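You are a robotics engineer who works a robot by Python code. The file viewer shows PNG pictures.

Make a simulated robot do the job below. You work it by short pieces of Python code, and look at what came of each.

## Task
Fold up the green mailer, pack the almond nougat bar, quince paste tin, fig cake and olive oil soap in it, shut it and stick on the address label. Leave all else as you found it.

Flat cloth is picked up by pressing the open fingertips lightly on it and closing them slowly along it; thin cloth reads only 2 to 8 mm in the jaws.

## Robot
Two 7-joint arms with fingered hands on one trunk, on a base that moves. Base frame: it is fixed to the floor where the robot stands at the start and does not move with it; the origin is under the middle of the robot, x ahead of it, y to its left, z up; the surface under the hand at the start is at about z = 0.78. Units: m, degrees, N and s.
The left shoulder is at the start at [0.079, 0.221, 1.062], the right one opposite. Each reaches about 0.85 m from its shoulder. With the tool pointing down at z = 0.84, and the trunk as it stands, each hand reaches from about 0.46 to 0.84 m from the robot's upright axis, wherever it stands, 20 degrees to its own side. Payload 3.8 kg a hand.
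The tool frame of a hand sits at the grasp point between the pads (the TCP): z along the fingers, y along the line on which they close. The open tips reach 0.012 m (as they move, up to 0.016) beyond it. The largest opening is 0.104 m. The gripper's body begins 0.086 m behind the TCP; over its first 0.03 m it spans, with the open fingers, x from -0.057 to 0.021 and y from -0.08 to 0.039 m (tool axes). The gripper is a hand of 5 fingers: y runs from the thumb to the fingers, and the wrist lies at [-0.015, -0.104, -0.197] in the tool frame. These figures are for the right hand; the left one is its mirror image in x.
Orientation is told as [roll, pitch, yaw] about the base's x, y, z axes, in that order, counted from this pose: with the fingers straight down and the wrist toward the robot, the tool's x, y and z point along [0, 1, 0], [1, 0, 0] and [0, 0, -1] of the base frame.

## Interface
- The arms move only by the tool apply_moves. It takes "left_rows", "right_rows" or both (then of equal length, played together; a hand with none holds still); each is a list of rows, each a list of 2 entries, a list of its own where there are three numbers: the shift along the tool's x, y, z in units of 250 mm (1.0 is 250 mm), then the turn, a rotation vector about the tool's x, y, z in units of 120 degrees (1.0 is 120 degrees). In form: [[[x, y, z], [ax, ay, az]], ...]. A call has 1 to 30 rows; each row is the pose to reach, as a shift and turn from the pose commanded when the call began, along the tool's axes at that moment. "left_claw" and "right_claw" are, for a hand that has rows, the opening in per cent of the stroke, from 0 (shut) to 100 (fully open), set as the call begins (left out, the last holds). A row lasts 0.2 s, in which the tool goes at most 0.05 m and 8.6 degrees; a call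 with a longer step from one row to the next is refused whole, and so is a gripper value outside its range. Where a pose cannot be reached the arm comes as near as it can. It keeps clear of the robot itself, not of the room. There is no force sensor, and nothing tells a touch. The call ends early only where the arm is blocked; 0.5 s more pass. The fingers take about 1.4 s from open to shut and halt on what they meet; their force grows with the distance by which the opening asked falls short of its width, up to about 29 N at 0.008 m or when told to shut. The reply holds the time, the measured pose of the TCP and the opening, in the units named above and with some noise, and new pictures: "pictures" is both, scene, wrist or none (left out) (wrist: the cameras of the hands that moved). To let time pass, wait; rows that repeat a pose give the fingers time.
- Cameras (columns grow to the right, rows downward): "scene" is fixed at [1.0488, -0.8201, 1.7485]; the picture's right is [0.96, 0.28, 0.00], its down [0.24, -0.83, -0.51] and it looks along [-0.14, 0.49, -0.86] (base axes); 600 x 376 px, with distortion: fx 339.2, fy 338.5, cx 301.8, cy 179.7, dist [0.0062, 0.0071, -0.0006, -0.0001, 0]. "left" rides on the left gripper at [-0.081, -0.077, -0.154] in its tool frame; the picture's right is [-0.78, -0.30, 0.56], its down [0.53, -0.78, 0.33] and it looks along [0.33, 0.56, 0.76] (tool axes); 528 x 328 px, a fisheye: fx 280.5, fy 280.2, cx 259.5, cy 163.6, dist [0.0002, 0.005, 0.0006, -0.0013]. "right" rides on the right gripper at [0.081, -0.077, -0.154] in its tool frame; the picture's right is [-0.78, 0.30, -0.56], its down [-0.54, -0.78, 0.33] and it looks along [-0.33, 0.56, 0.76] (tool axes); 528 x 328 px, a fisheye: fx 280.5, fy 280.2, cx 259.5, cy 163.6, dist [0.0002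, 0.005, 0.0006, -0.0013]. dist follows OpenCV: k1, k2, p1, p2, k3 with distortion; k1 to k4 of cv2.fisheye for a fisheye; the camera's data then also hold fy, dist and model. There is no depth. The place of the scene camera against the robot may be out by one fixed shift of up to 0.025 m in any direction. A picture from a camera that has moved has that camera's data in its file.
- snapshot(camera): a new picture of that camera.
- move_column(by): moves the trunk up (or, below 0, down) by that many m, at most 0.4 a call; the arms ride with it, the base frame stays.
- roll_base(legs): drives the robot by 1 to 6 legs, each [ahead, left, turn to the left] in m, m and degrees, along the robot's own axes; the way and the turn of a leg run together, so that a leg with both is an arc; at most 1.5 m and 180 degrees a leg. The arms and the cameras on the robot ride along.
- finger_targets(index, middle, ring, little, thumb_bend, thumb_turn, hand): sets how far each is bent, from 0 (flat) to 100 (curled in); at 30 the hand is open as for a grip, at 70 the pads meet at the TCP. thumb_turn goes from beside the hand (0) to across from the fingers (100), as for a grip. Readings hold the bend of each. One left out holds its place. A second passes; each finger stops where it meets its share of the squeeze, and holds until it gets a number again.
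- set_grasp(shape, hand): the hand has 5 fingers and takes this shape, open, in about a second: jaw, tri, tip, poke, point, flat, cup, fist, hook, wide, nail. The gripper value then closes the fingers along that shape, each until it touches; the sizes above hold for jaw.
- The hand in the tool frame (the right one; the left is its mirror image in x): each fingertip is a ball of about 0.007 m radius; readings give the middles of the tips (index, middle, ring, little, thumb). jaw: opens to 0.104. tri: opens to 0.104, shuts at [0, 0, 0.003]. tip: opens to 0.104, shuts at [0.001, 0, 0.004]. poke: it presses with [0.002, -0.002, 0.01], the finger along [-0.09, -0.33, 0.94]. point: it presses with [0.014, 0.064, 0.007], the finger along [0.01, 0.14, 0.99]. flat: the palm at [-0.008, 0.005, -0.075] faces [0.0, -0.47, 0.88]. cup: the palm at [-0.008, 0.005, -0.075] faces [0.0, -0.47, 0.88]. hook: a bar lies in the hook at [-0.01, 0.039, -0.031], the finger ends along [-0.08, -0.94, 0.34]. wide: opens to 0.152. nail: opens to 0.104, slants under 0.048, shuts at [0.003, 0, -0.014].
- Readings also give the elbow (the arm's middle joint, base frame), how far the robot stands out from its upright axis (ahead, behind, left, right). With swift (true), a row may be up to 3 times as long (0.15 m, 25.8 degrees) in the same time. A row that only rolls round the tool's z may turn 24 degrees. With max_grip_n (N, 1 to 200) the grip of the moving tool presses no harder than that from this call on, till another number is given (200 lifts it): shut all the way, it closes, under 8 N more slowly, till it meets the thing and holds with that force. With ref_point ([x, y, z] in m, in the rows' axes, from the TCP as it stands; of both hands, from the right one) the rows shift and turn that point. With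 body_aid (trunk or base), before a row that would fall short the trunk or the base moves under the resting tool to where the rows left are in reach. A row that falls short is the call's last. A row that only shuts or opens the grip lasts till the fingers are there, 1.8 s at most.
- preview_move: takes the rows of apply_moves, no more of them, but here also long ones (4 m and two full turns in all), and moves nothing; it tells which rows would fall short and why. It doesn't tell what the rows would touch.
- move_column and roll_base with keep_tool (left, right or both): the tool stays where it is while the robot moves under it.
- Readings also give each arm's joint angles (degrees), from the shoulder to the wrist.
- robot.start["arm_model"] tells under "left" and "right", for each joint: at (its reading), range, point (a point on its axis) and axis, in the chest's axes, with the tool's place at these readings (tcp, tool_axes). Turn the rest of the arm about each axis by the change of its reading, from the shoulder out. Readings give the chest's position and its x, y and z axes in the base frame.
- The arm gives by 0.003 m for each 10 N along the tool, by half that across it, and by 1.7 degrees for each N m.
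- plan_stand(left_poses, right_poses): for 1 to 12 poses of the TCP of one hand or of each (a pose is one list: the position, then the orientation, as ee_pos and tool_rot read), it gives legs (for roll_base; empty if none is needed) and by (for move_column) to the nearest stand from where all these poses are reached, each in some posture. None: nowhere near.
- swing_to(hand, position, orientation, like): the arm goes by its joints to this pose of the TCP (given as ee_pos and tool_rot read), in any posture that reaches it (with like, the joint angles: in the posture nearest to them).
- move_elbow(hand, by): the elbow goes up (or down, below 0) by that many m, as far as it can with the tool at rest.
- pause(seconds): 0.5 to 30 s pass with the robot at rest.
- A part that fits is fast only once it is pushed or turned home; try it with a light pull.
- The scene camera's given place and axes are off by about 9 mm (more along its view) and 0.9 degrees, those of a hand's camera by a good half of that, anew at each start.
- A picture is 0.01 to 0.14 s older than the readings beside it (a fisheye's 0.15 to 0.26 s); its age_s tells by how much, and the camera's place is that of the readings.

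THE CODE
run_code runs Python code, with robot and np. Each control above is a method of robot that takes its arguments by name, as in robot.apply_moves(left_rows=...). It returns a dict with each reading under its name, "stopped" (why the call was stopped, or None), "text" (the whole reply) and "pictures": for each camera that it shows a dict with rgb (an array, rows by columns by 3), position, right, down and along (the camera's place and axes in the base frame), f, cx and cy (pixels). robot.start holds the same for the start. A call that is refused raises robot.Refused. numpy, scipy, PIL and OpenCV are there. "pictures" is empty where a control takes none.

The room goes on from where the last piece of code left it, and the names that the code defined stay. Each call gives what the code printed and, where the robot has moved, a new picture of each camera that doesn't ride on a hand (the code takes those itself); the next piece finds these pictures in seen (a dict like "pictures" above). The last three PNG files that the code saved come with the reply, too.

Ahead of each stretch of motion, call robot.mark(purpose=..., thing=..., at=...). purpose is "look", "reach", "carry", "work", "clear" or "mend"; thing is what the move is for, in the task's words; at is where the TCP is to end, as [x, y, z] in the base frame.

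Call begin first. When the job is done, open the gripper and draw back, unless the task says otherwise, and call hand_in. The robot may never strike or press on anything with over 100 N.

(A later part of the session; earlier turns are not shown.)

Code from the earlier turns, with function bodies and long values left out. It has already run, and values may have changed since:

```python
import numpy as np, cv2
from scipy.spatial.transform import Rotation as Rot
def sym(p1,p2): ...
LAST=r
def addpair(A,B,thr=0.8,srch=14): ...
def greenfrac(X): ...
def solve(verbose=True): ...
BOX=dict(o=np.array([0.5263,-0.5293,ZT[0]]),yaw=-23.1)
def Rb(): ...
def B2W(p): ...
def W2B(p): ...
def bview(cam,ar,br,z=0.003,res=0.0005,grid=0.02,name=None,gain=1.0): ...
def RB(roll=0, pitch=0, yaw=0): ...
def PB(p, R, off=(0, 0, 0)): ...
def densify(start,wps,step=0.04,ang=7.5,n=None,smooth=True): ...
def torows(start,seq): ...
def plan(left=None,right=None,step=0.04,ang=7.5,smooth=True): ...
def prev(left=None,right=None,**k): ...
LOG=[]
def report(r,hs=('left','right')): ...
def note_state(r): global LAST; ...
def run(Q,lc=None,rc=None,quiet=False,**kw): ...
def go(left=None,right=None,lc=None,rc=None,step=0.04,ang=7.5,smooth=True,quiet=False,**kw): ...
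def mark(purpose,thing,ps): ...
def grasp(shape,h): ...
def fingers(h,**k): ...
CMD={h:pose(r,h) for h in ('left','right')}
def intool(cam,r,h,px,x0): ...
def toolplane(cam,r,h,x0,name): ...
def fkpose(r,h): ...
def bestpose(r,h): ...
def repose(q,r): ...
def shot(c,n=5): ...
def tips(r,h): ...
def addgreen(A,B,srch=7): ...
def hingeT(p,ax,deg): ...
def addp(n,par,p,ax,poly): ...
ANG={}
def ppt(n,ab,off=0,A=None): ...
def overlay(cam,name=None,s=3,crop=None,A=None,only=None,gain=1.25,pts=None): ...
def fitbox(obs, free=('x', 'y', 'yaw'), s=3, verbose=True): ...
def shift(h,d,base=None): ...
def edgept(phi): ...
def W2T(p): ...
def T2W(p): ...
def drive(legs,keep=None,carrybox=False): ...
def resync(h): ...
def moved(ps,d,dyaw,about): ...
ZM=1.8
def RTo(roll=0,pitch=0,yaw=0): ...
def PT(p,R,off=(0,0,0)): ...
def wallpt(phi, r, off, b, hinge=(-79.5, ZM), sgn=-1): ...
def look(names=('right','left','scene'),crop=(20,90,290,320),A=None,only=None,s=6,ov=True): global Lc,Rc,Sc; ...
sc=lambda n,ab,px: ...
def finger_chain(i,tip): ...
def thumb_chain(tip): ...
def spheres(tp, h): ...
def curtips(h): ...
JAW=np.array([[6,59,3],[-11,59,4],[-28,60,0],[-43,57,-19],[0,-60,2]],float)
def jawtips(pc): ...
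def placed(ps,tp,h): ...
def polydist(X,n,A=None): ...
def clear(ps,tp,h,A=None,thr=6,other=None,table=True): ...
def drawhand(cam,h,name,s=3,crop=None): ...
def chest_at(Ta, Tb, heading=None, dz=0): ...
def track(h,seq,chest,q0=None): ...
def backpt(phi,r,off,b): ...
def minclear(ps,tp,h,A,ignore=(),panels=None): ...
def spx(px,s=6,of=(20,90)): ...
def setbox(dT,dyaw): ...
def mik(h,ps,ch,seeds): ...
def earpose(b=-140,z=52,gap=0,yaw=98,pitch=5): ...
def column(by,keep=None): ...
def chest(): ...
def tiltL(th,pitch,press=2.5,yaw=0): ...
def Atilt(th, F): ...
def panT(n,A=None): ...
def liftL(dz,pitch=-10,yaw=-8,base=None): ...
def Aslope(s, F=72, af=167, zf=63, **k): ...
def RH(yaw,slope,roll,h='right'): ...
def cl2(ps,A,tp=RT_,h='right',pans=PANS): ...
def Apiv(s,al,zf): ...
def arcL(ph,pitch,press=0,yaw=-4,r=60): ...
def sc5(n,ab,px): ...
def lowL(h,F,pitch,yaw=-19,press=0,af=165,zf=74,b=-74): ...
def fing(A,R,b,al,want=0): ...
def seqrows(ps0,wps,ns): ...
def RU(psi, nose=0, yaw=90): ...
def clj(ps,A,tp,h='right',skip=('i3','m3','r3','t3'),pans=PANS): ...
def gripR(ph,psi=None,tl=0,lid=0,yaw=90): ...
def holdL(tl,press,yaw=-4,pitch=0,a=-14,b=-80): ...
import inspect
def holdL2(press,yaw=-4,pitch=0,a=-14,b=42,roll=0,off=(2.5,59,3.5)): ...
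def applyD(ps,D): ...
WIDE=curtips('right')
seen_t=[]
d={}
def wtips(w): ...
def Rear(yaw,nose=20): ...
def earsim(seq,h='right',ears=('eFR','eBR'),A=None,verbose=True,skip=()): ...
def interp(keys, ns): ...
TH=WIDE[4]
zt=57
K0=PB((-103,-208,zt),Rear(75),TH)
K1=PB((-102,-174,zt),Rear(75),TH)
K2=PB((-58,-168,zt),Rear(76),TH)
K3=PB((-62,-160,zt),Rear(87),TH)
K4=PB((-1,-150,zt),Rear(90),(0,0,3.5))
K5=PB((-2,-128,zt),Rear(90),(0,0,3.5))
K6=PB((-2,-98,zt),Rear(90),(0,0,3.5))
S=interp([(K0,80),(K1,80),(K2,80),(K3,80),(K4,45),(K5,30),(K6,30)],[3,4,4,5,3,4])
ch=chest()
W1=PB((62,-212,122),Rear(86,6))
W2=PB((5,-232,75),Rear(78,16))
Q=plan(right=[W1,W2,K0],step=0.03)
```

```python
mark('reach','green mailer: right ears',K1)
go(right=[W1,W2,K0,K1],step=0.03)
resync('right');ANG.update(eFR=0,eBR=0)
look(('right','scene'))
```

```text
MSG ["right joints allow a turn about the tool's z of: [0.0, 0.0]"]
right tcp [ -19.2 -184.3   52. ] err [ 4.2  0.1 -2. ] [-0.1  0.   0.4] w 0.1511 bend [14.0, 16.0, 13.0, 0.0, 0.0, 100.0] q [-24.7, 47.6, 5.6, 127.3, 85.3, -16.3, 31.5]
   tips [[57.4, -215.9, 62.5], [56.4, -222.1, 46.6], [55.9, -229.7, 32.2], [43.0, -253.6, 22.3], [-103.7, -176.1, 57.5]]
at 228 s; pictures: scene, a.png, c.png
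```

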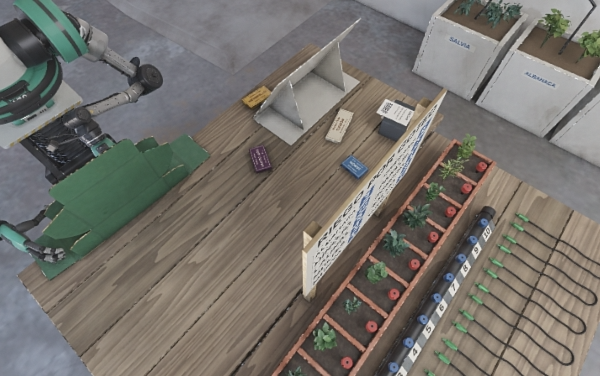

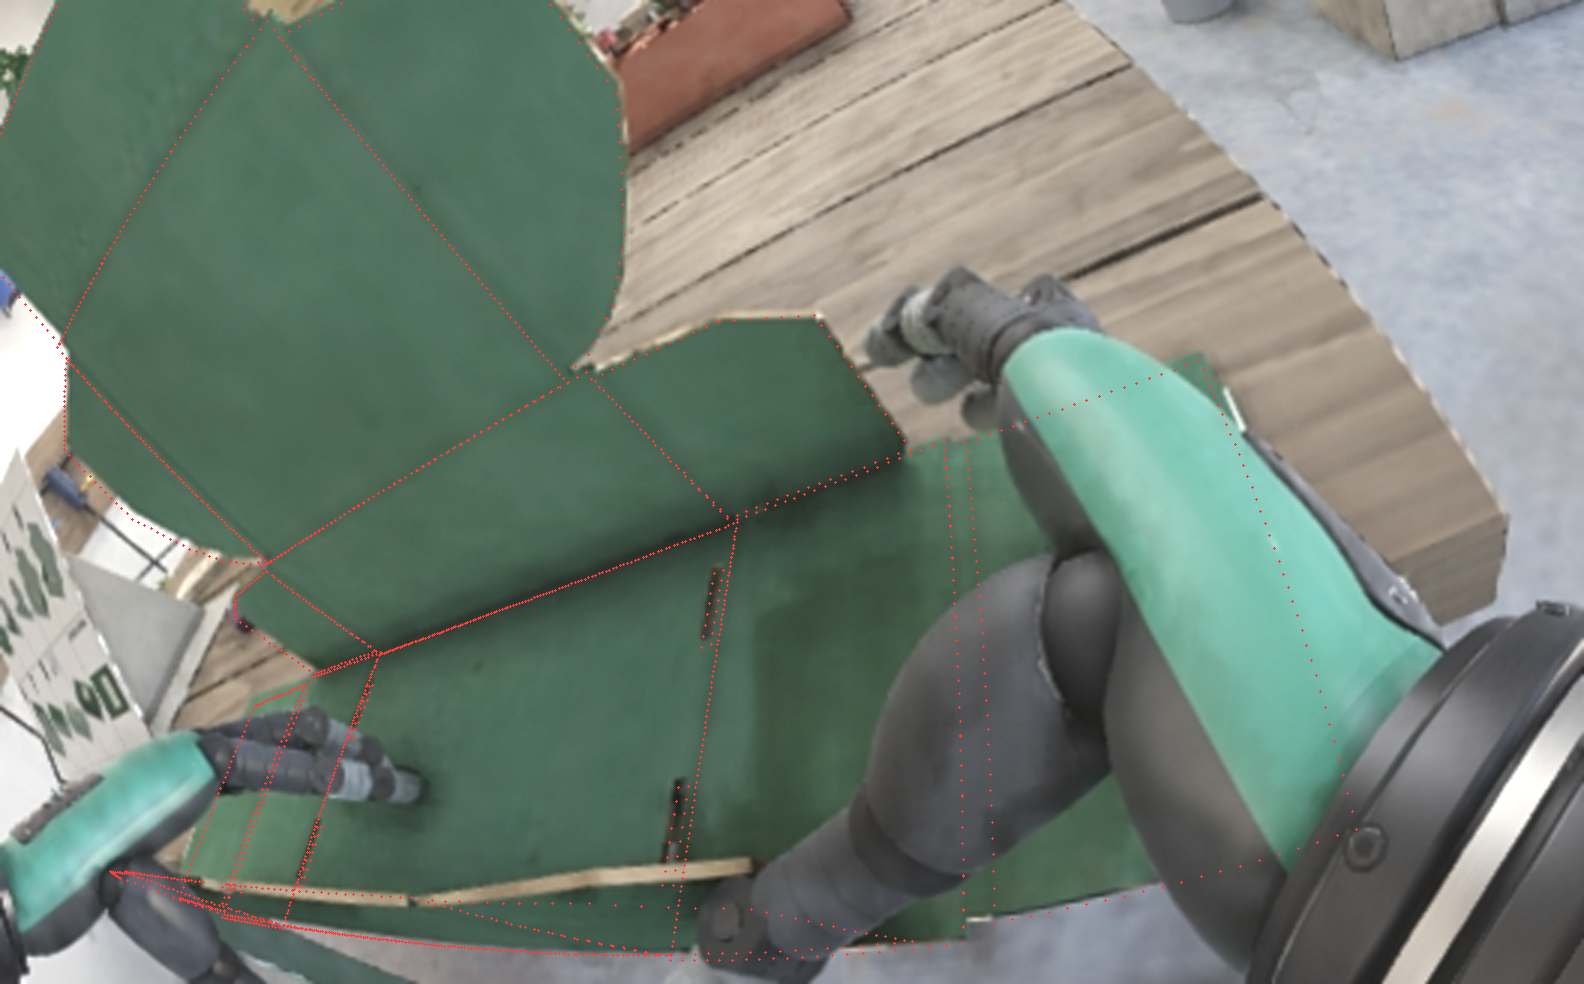

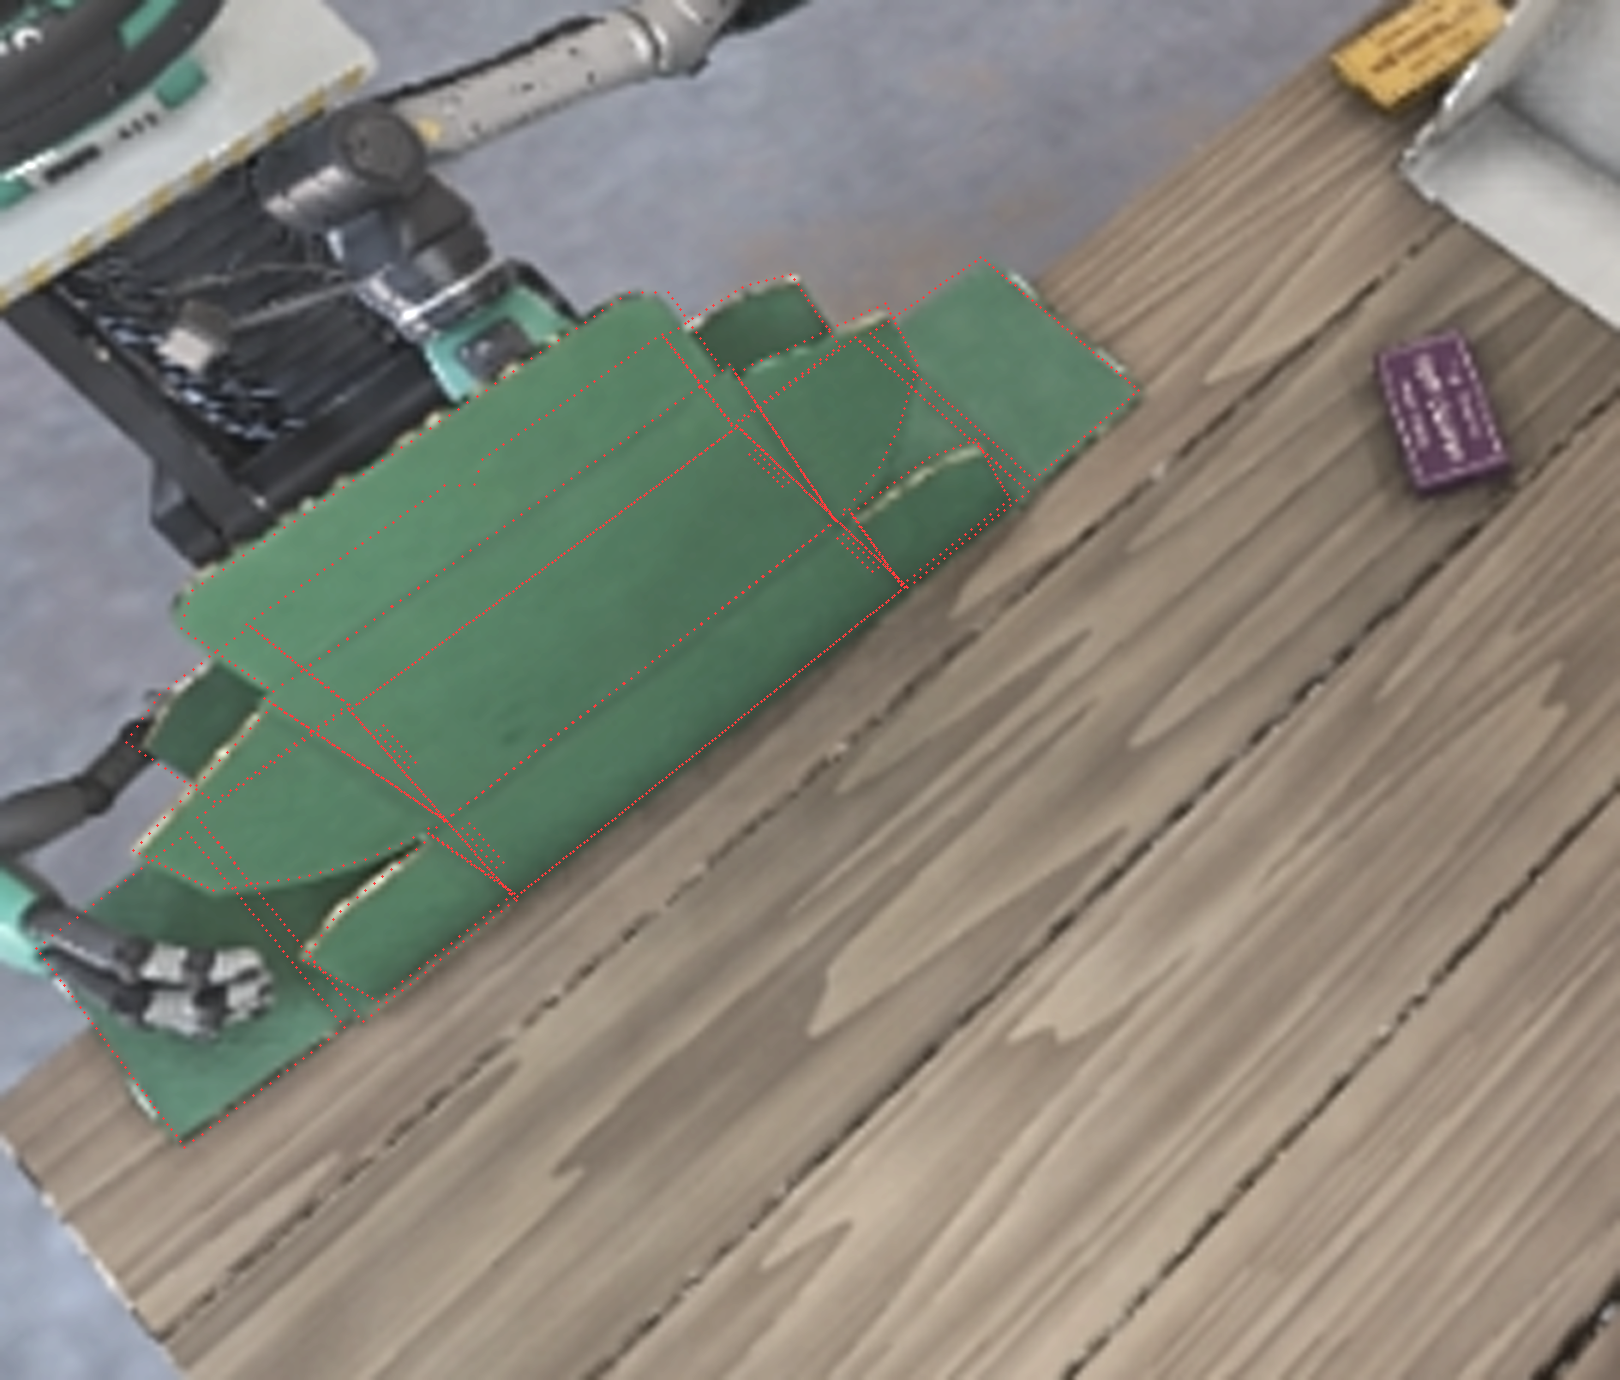

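```python
WIDE=curtips('right');TH=WIDE[4]
K2=PB((-62,-170,zt),Rear(76),TH);K3=PB((-64,-165,zt),Rear(87),TH)
mark('work','green mailer: fold the right ears in',K6)
run({'right':seqrows(CMD['right'],[K2,K3],[3,3])})
Rc=shot('right',1);overlay(Rc,'b.png')
run({'right':seqrows(CMD['right'],[K4,K5],[5,3])},rc=30)
look(('right','scene'),A=dict(ANG,eFR=90,eBR=92))
```

```text
MSG ["right joints allow a turn about the tool's z of: [0.0, -180.0]"]
right tcp [  21.3 -154.1   52.2] err [1.5 1.9 0.4] [ 0. -0. -0.] w 0.1516 bend [14.0, 16.0, 13.0, 0.0, 0.0, 100.0] q [-2.6, 47.8, -6.9, 114.9, 99.4, -28.3, 18.3]
   tips [[102.9, -170.1, 62.1], [103.1, -176.3, 46.2], [104.1, -183.9, 31.8], [96.3, -209.9, 21.8], [-63.0, -163.6, 57.0]]
MSG ["right joints allow a turn about the tool's z of: [0.0, -180.0]"]
right tcp [   4.7 -139.6   60.5] err [ 6.7 -8.3  2.3] [-0.5 -0.7 -0.8] w 0.087 bend [37.0, 36.0, 33.0, 39.0, 37.0, 98.0] q [-4.1, 49.1, -7.3, 118.9, 97.0, -27.5, 20.5]
   tips [[54.8, -133.7, 65.2], [56.0, -141.6, 50.0], [59.3, -149.1, 36.5], [53.8, -169.4, 27.7], [-48.3, -135.5, 59.3]]
at 232 s; pictures: scene, b.png, a.png, c.png
```

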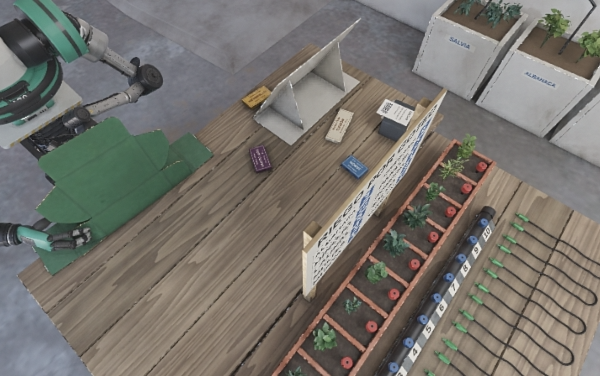

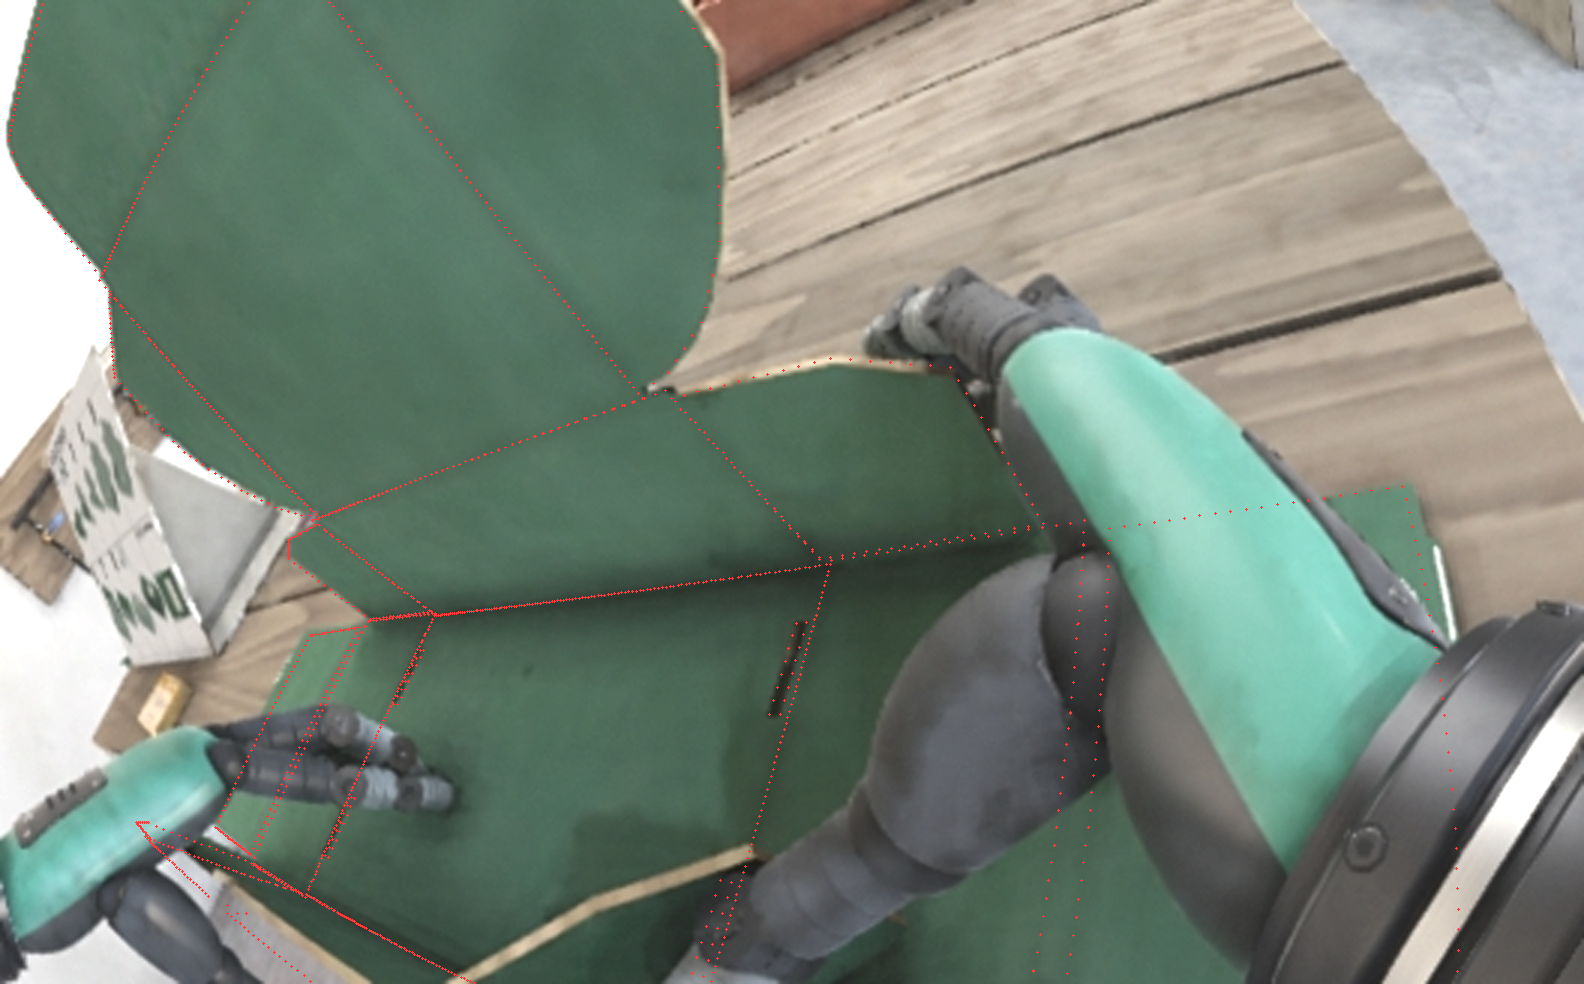

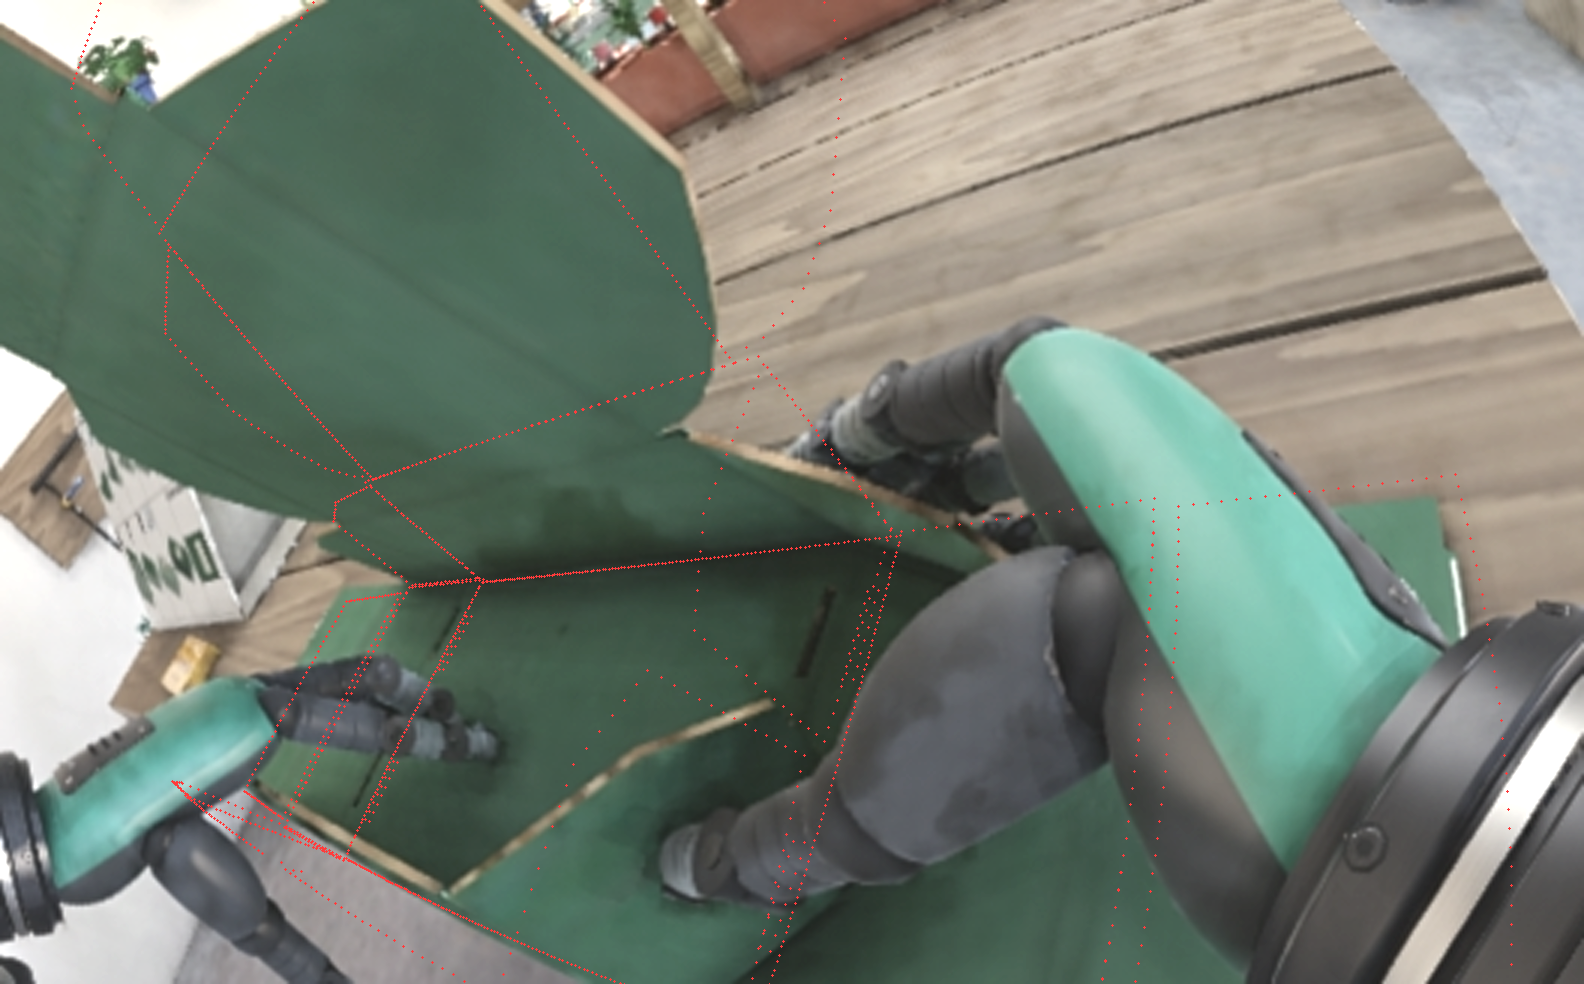

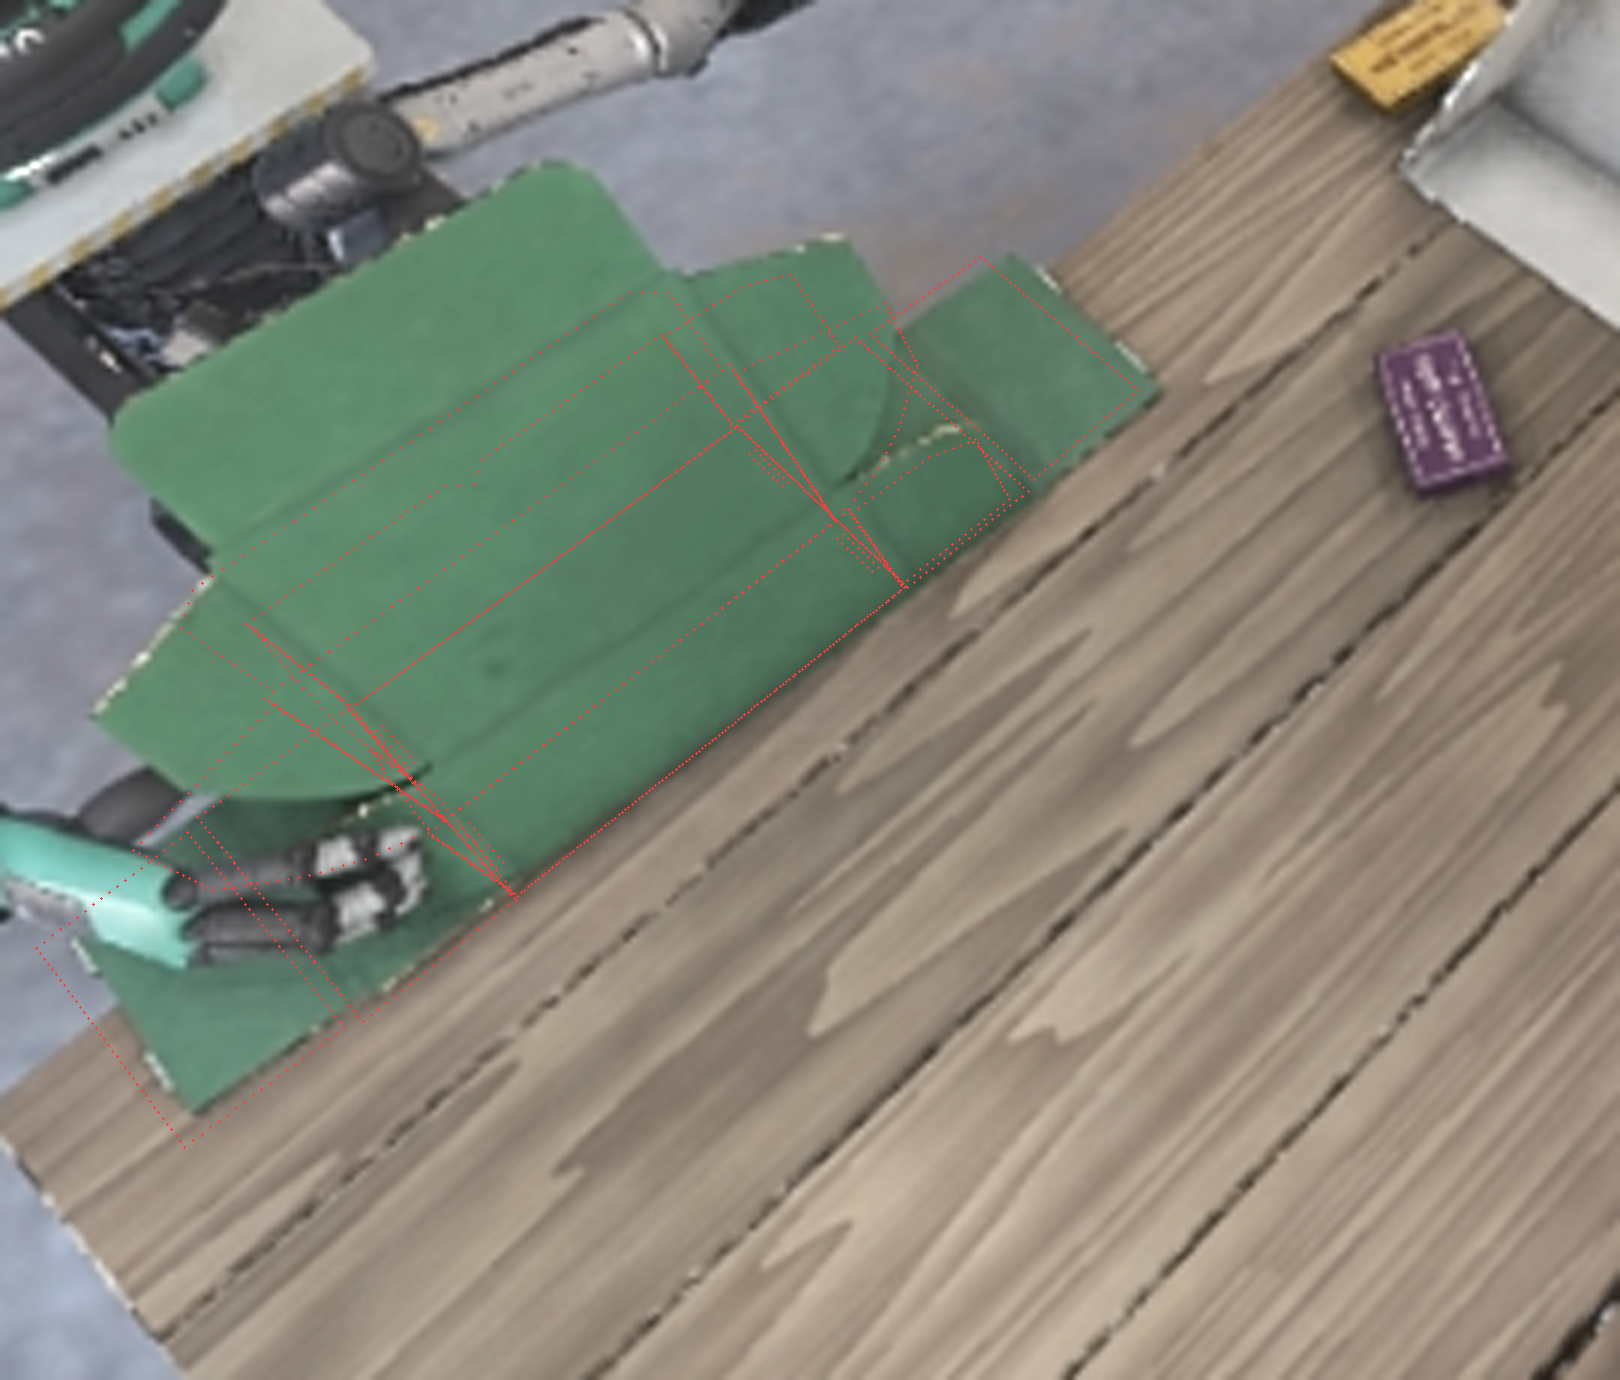

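```python
Lc=shot('left')
obs=[(Rc,'eBR',(160,-120.5),(688,432)),(Rc,'eBR',(157,-170),(850,490)),(Rc,'dR',(230,-187),(683,165)),(Rc,'lid',(310,-112),(155,103)),(Rc,'base',(58,-117.5),(832,590)),(Rc,'base',(26,-117.5),(802,675)),(Rc,'base',(-58,117.5),(355,805)),
(Rc,'iR',(74,-295),(1437,497)),(Rc,'eFR',(-160.5,-120.5),(452,895)),(Rc,'eFR',(-158,-170),(635,753)),(Rc,'eFR',(-146,-196),(772,703)),(Rc,'iL',(74,295),(338,586)),
sc('iR',(74,-295),(197,1115)),sc('iL',(74,295),(1165,388)),sc('iL',(-74,295),(1008,253)),sc('dR',(286,-187),(92,714)),sc('dL',(286,187),(845,237)),sc('eBL',(145,196),(963,428))]
ANG.update(eFR=60,eBR=30,B=105,F=92)
fitbox(obs,free=('x','y','yaw','F','ry','rx','tz','B','lid','eFR','eBR'))
print(W2T(BOX['o']));report(LAST)
overlay(Rc,'a.png');overlay(Lc,'b.png');
print(ppt('eBR',[(83,-196),(83,-120.5)]).round(1),ppt('eFR',[(-83,-196),(-83,-120.5)]).round(1),ppt('base',[(79.5,-122),(79.5,122),(-79.5,-122)]).round(1))
```

```text
{'x': 348.6, 'y': -481.8, 'yaw': -27.1, 'F': 96.8, 'ry': -0.3, 'rx': -1.1, 'tz': 5.8, 'B': 106.8, 'lid': -3.0, 'eFR': 55.9, 'eBR': 24.1} res px [0.0, 0.2, -8.0, -0.6, 1.5, 1.7, 0.0, -0.6, 0.2, 0.2, -0.2, 1.7, -0.2, -0.6, -0.3, -4.0, -0.3, -0.2, 0.8, 0.4, -0.6, -0.1, 4.0, 0.2, -4.1, -0.8, -0.5, 0.8, 0.5, 0.2, -2.8, 0.3, -0.9, -1.3, 2.4, -1.8]
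[-182.11655367  -25.98703557    0.        ]
left tcp [-70.7  26.3  15.7] err [-0.1  3.4  9.6] [ 0.9 -2.7  1.6] w 0.1031 bend [31.0, 30.0, 30.0, 31.0, 30.0, 97.0] q [26.7, 30.5, -51.9, 136.0, -0.8, -97.0, 54.9]
   tips [[-14.3, 20.4, 15.5], [-11.6, 43.1, 14.4], [-12.9, 56.4, 18.5], [-16.1, 69.9, 37.0], [-130.7, 26.2, 9.9]]
right tcp [  10.6 -150.3   60.5] err [ 7.  -8.   2.3] [-0.5 -0.7 -0.8] w 0.087 bend [37.0, 36.0, 33.0, 39.0, 37.0, 98.0] q [-4.1, 49.1, -7.3, 118.9, 97.0, -27.5, 20.5]
   tips [[60.5, -142.4, 65.2], [62.0, -150.3, 50.0], [65.7, -157.6, 36.5], [61.0, -178.1, 27.7], [-42.4, -148.3, 59.3]]
[[  49.  -189.5    6. ]
 [  78.4 -120.4   13.7]] [[ -17.  -162.8    6.8]
 [ -79.1 -120.4   13. ]] [[  79.5 -121.9   10.4]
 [  79.5  122.     5.7]
 [ -79.5 -121.9    9.6]]
at 232 s; pictures: a.png, b.png
```

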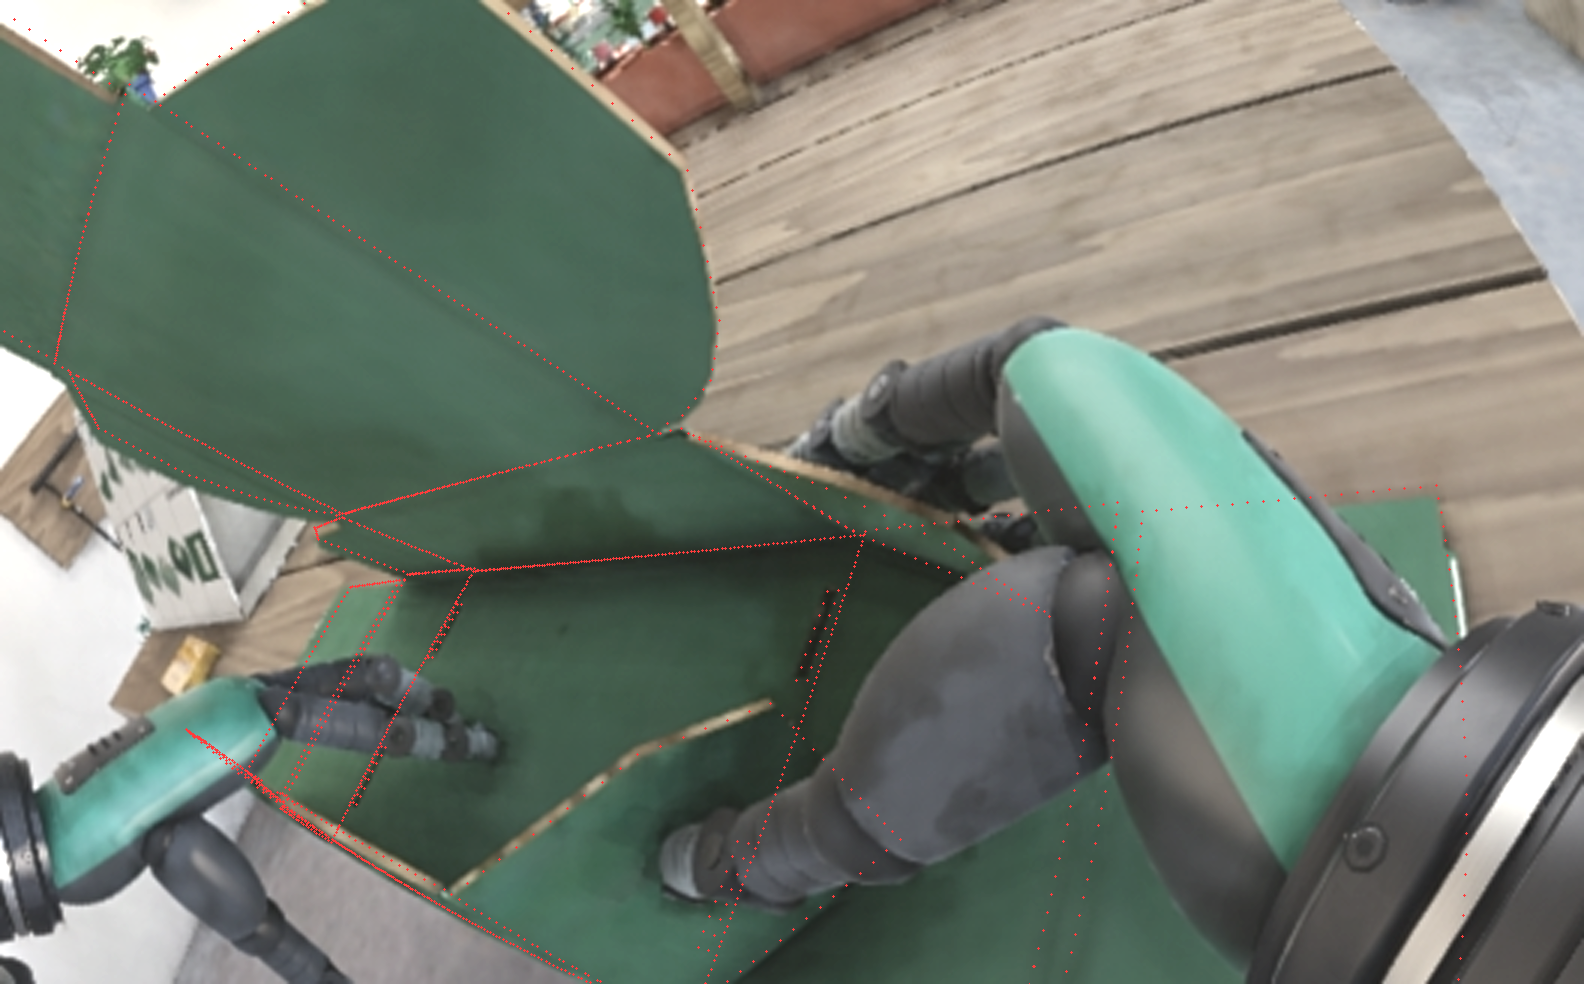

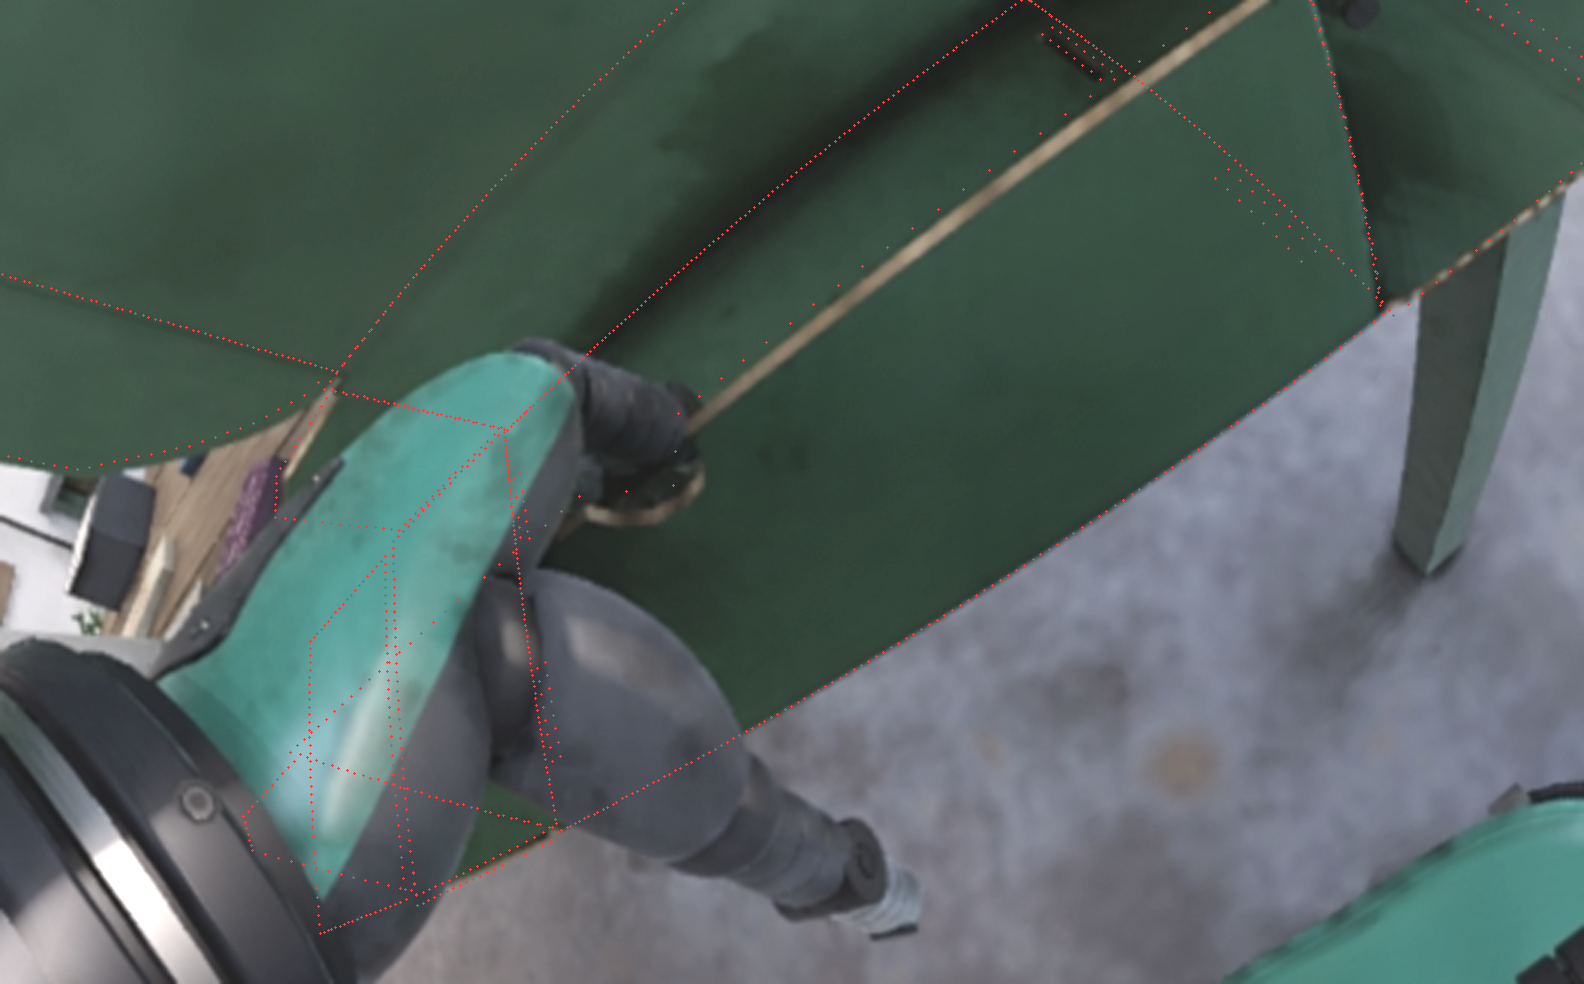

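```python
ANG.update(rx=0,ry=0,tz=0)
M0=PB((24,-161,48),Rear(90))
print(clear(M0,WIDE,'right',dict(ANG,B=92,eBR=0,F=90,eFR=35),thr=12))
mark('mend','green mailer: ease off the jammed ear',M0)
Mb=shift('right',(6,-12,0))
run({'right':seqrows(CMD['right'],[Mb,M0],[3,3])},rc=100)
resync('right');report(LAST,['left'])
look(A=dict(ANG,B=93,eBR=0,F=92,eFR=35))
```

```text
{'t3-eFR': 5, 'i1-eBR': 4, 'i2-eBR': 3, 'l3-table': 11}
MSG ["right joints allow a turn about the tool's z of: [0.0, -180.0]"]
right tcp [  24.7 -159.5   50. ] err [0.7 1.5 2. ] [-0.4 -0.2  0.2] w 0.1518 bend [14.0, 16.0, 13.0, 0.0, 0.0, 100.0] q [-2.4, 47.1, -7.4, 114.9, 99.0, -28.9, 17.5]
   tips [[108.0, -170.8, 61.7], [107.6, -174.9, 43.8], [107.4, -184.4, 29.9], [100.3, -208.5, 20.7], [-60.0, -174.5, 55.2]]
left tcp [-70.4  27.9  13.3] err [0.2 5.  7.2] [ 0.3 -2.2  1.2] w 0.1032 bend [31.0, 29.0, 30.0, 31.0, 30.0, 97.0] q [26.7, 30.4, -51.7, 135.6, -0.1, -96.5, 54.7]
   tips [[-14.2, 20.8, 13.0], [-9.3, 37.7, 12.5], [-11.0, 54.0, 16.3], [-15.6, 70.5, 34.0], [-130.7, 27.4, 8.3]]
at 234 s; pictures: scene, a.png, b.png, c.png
```

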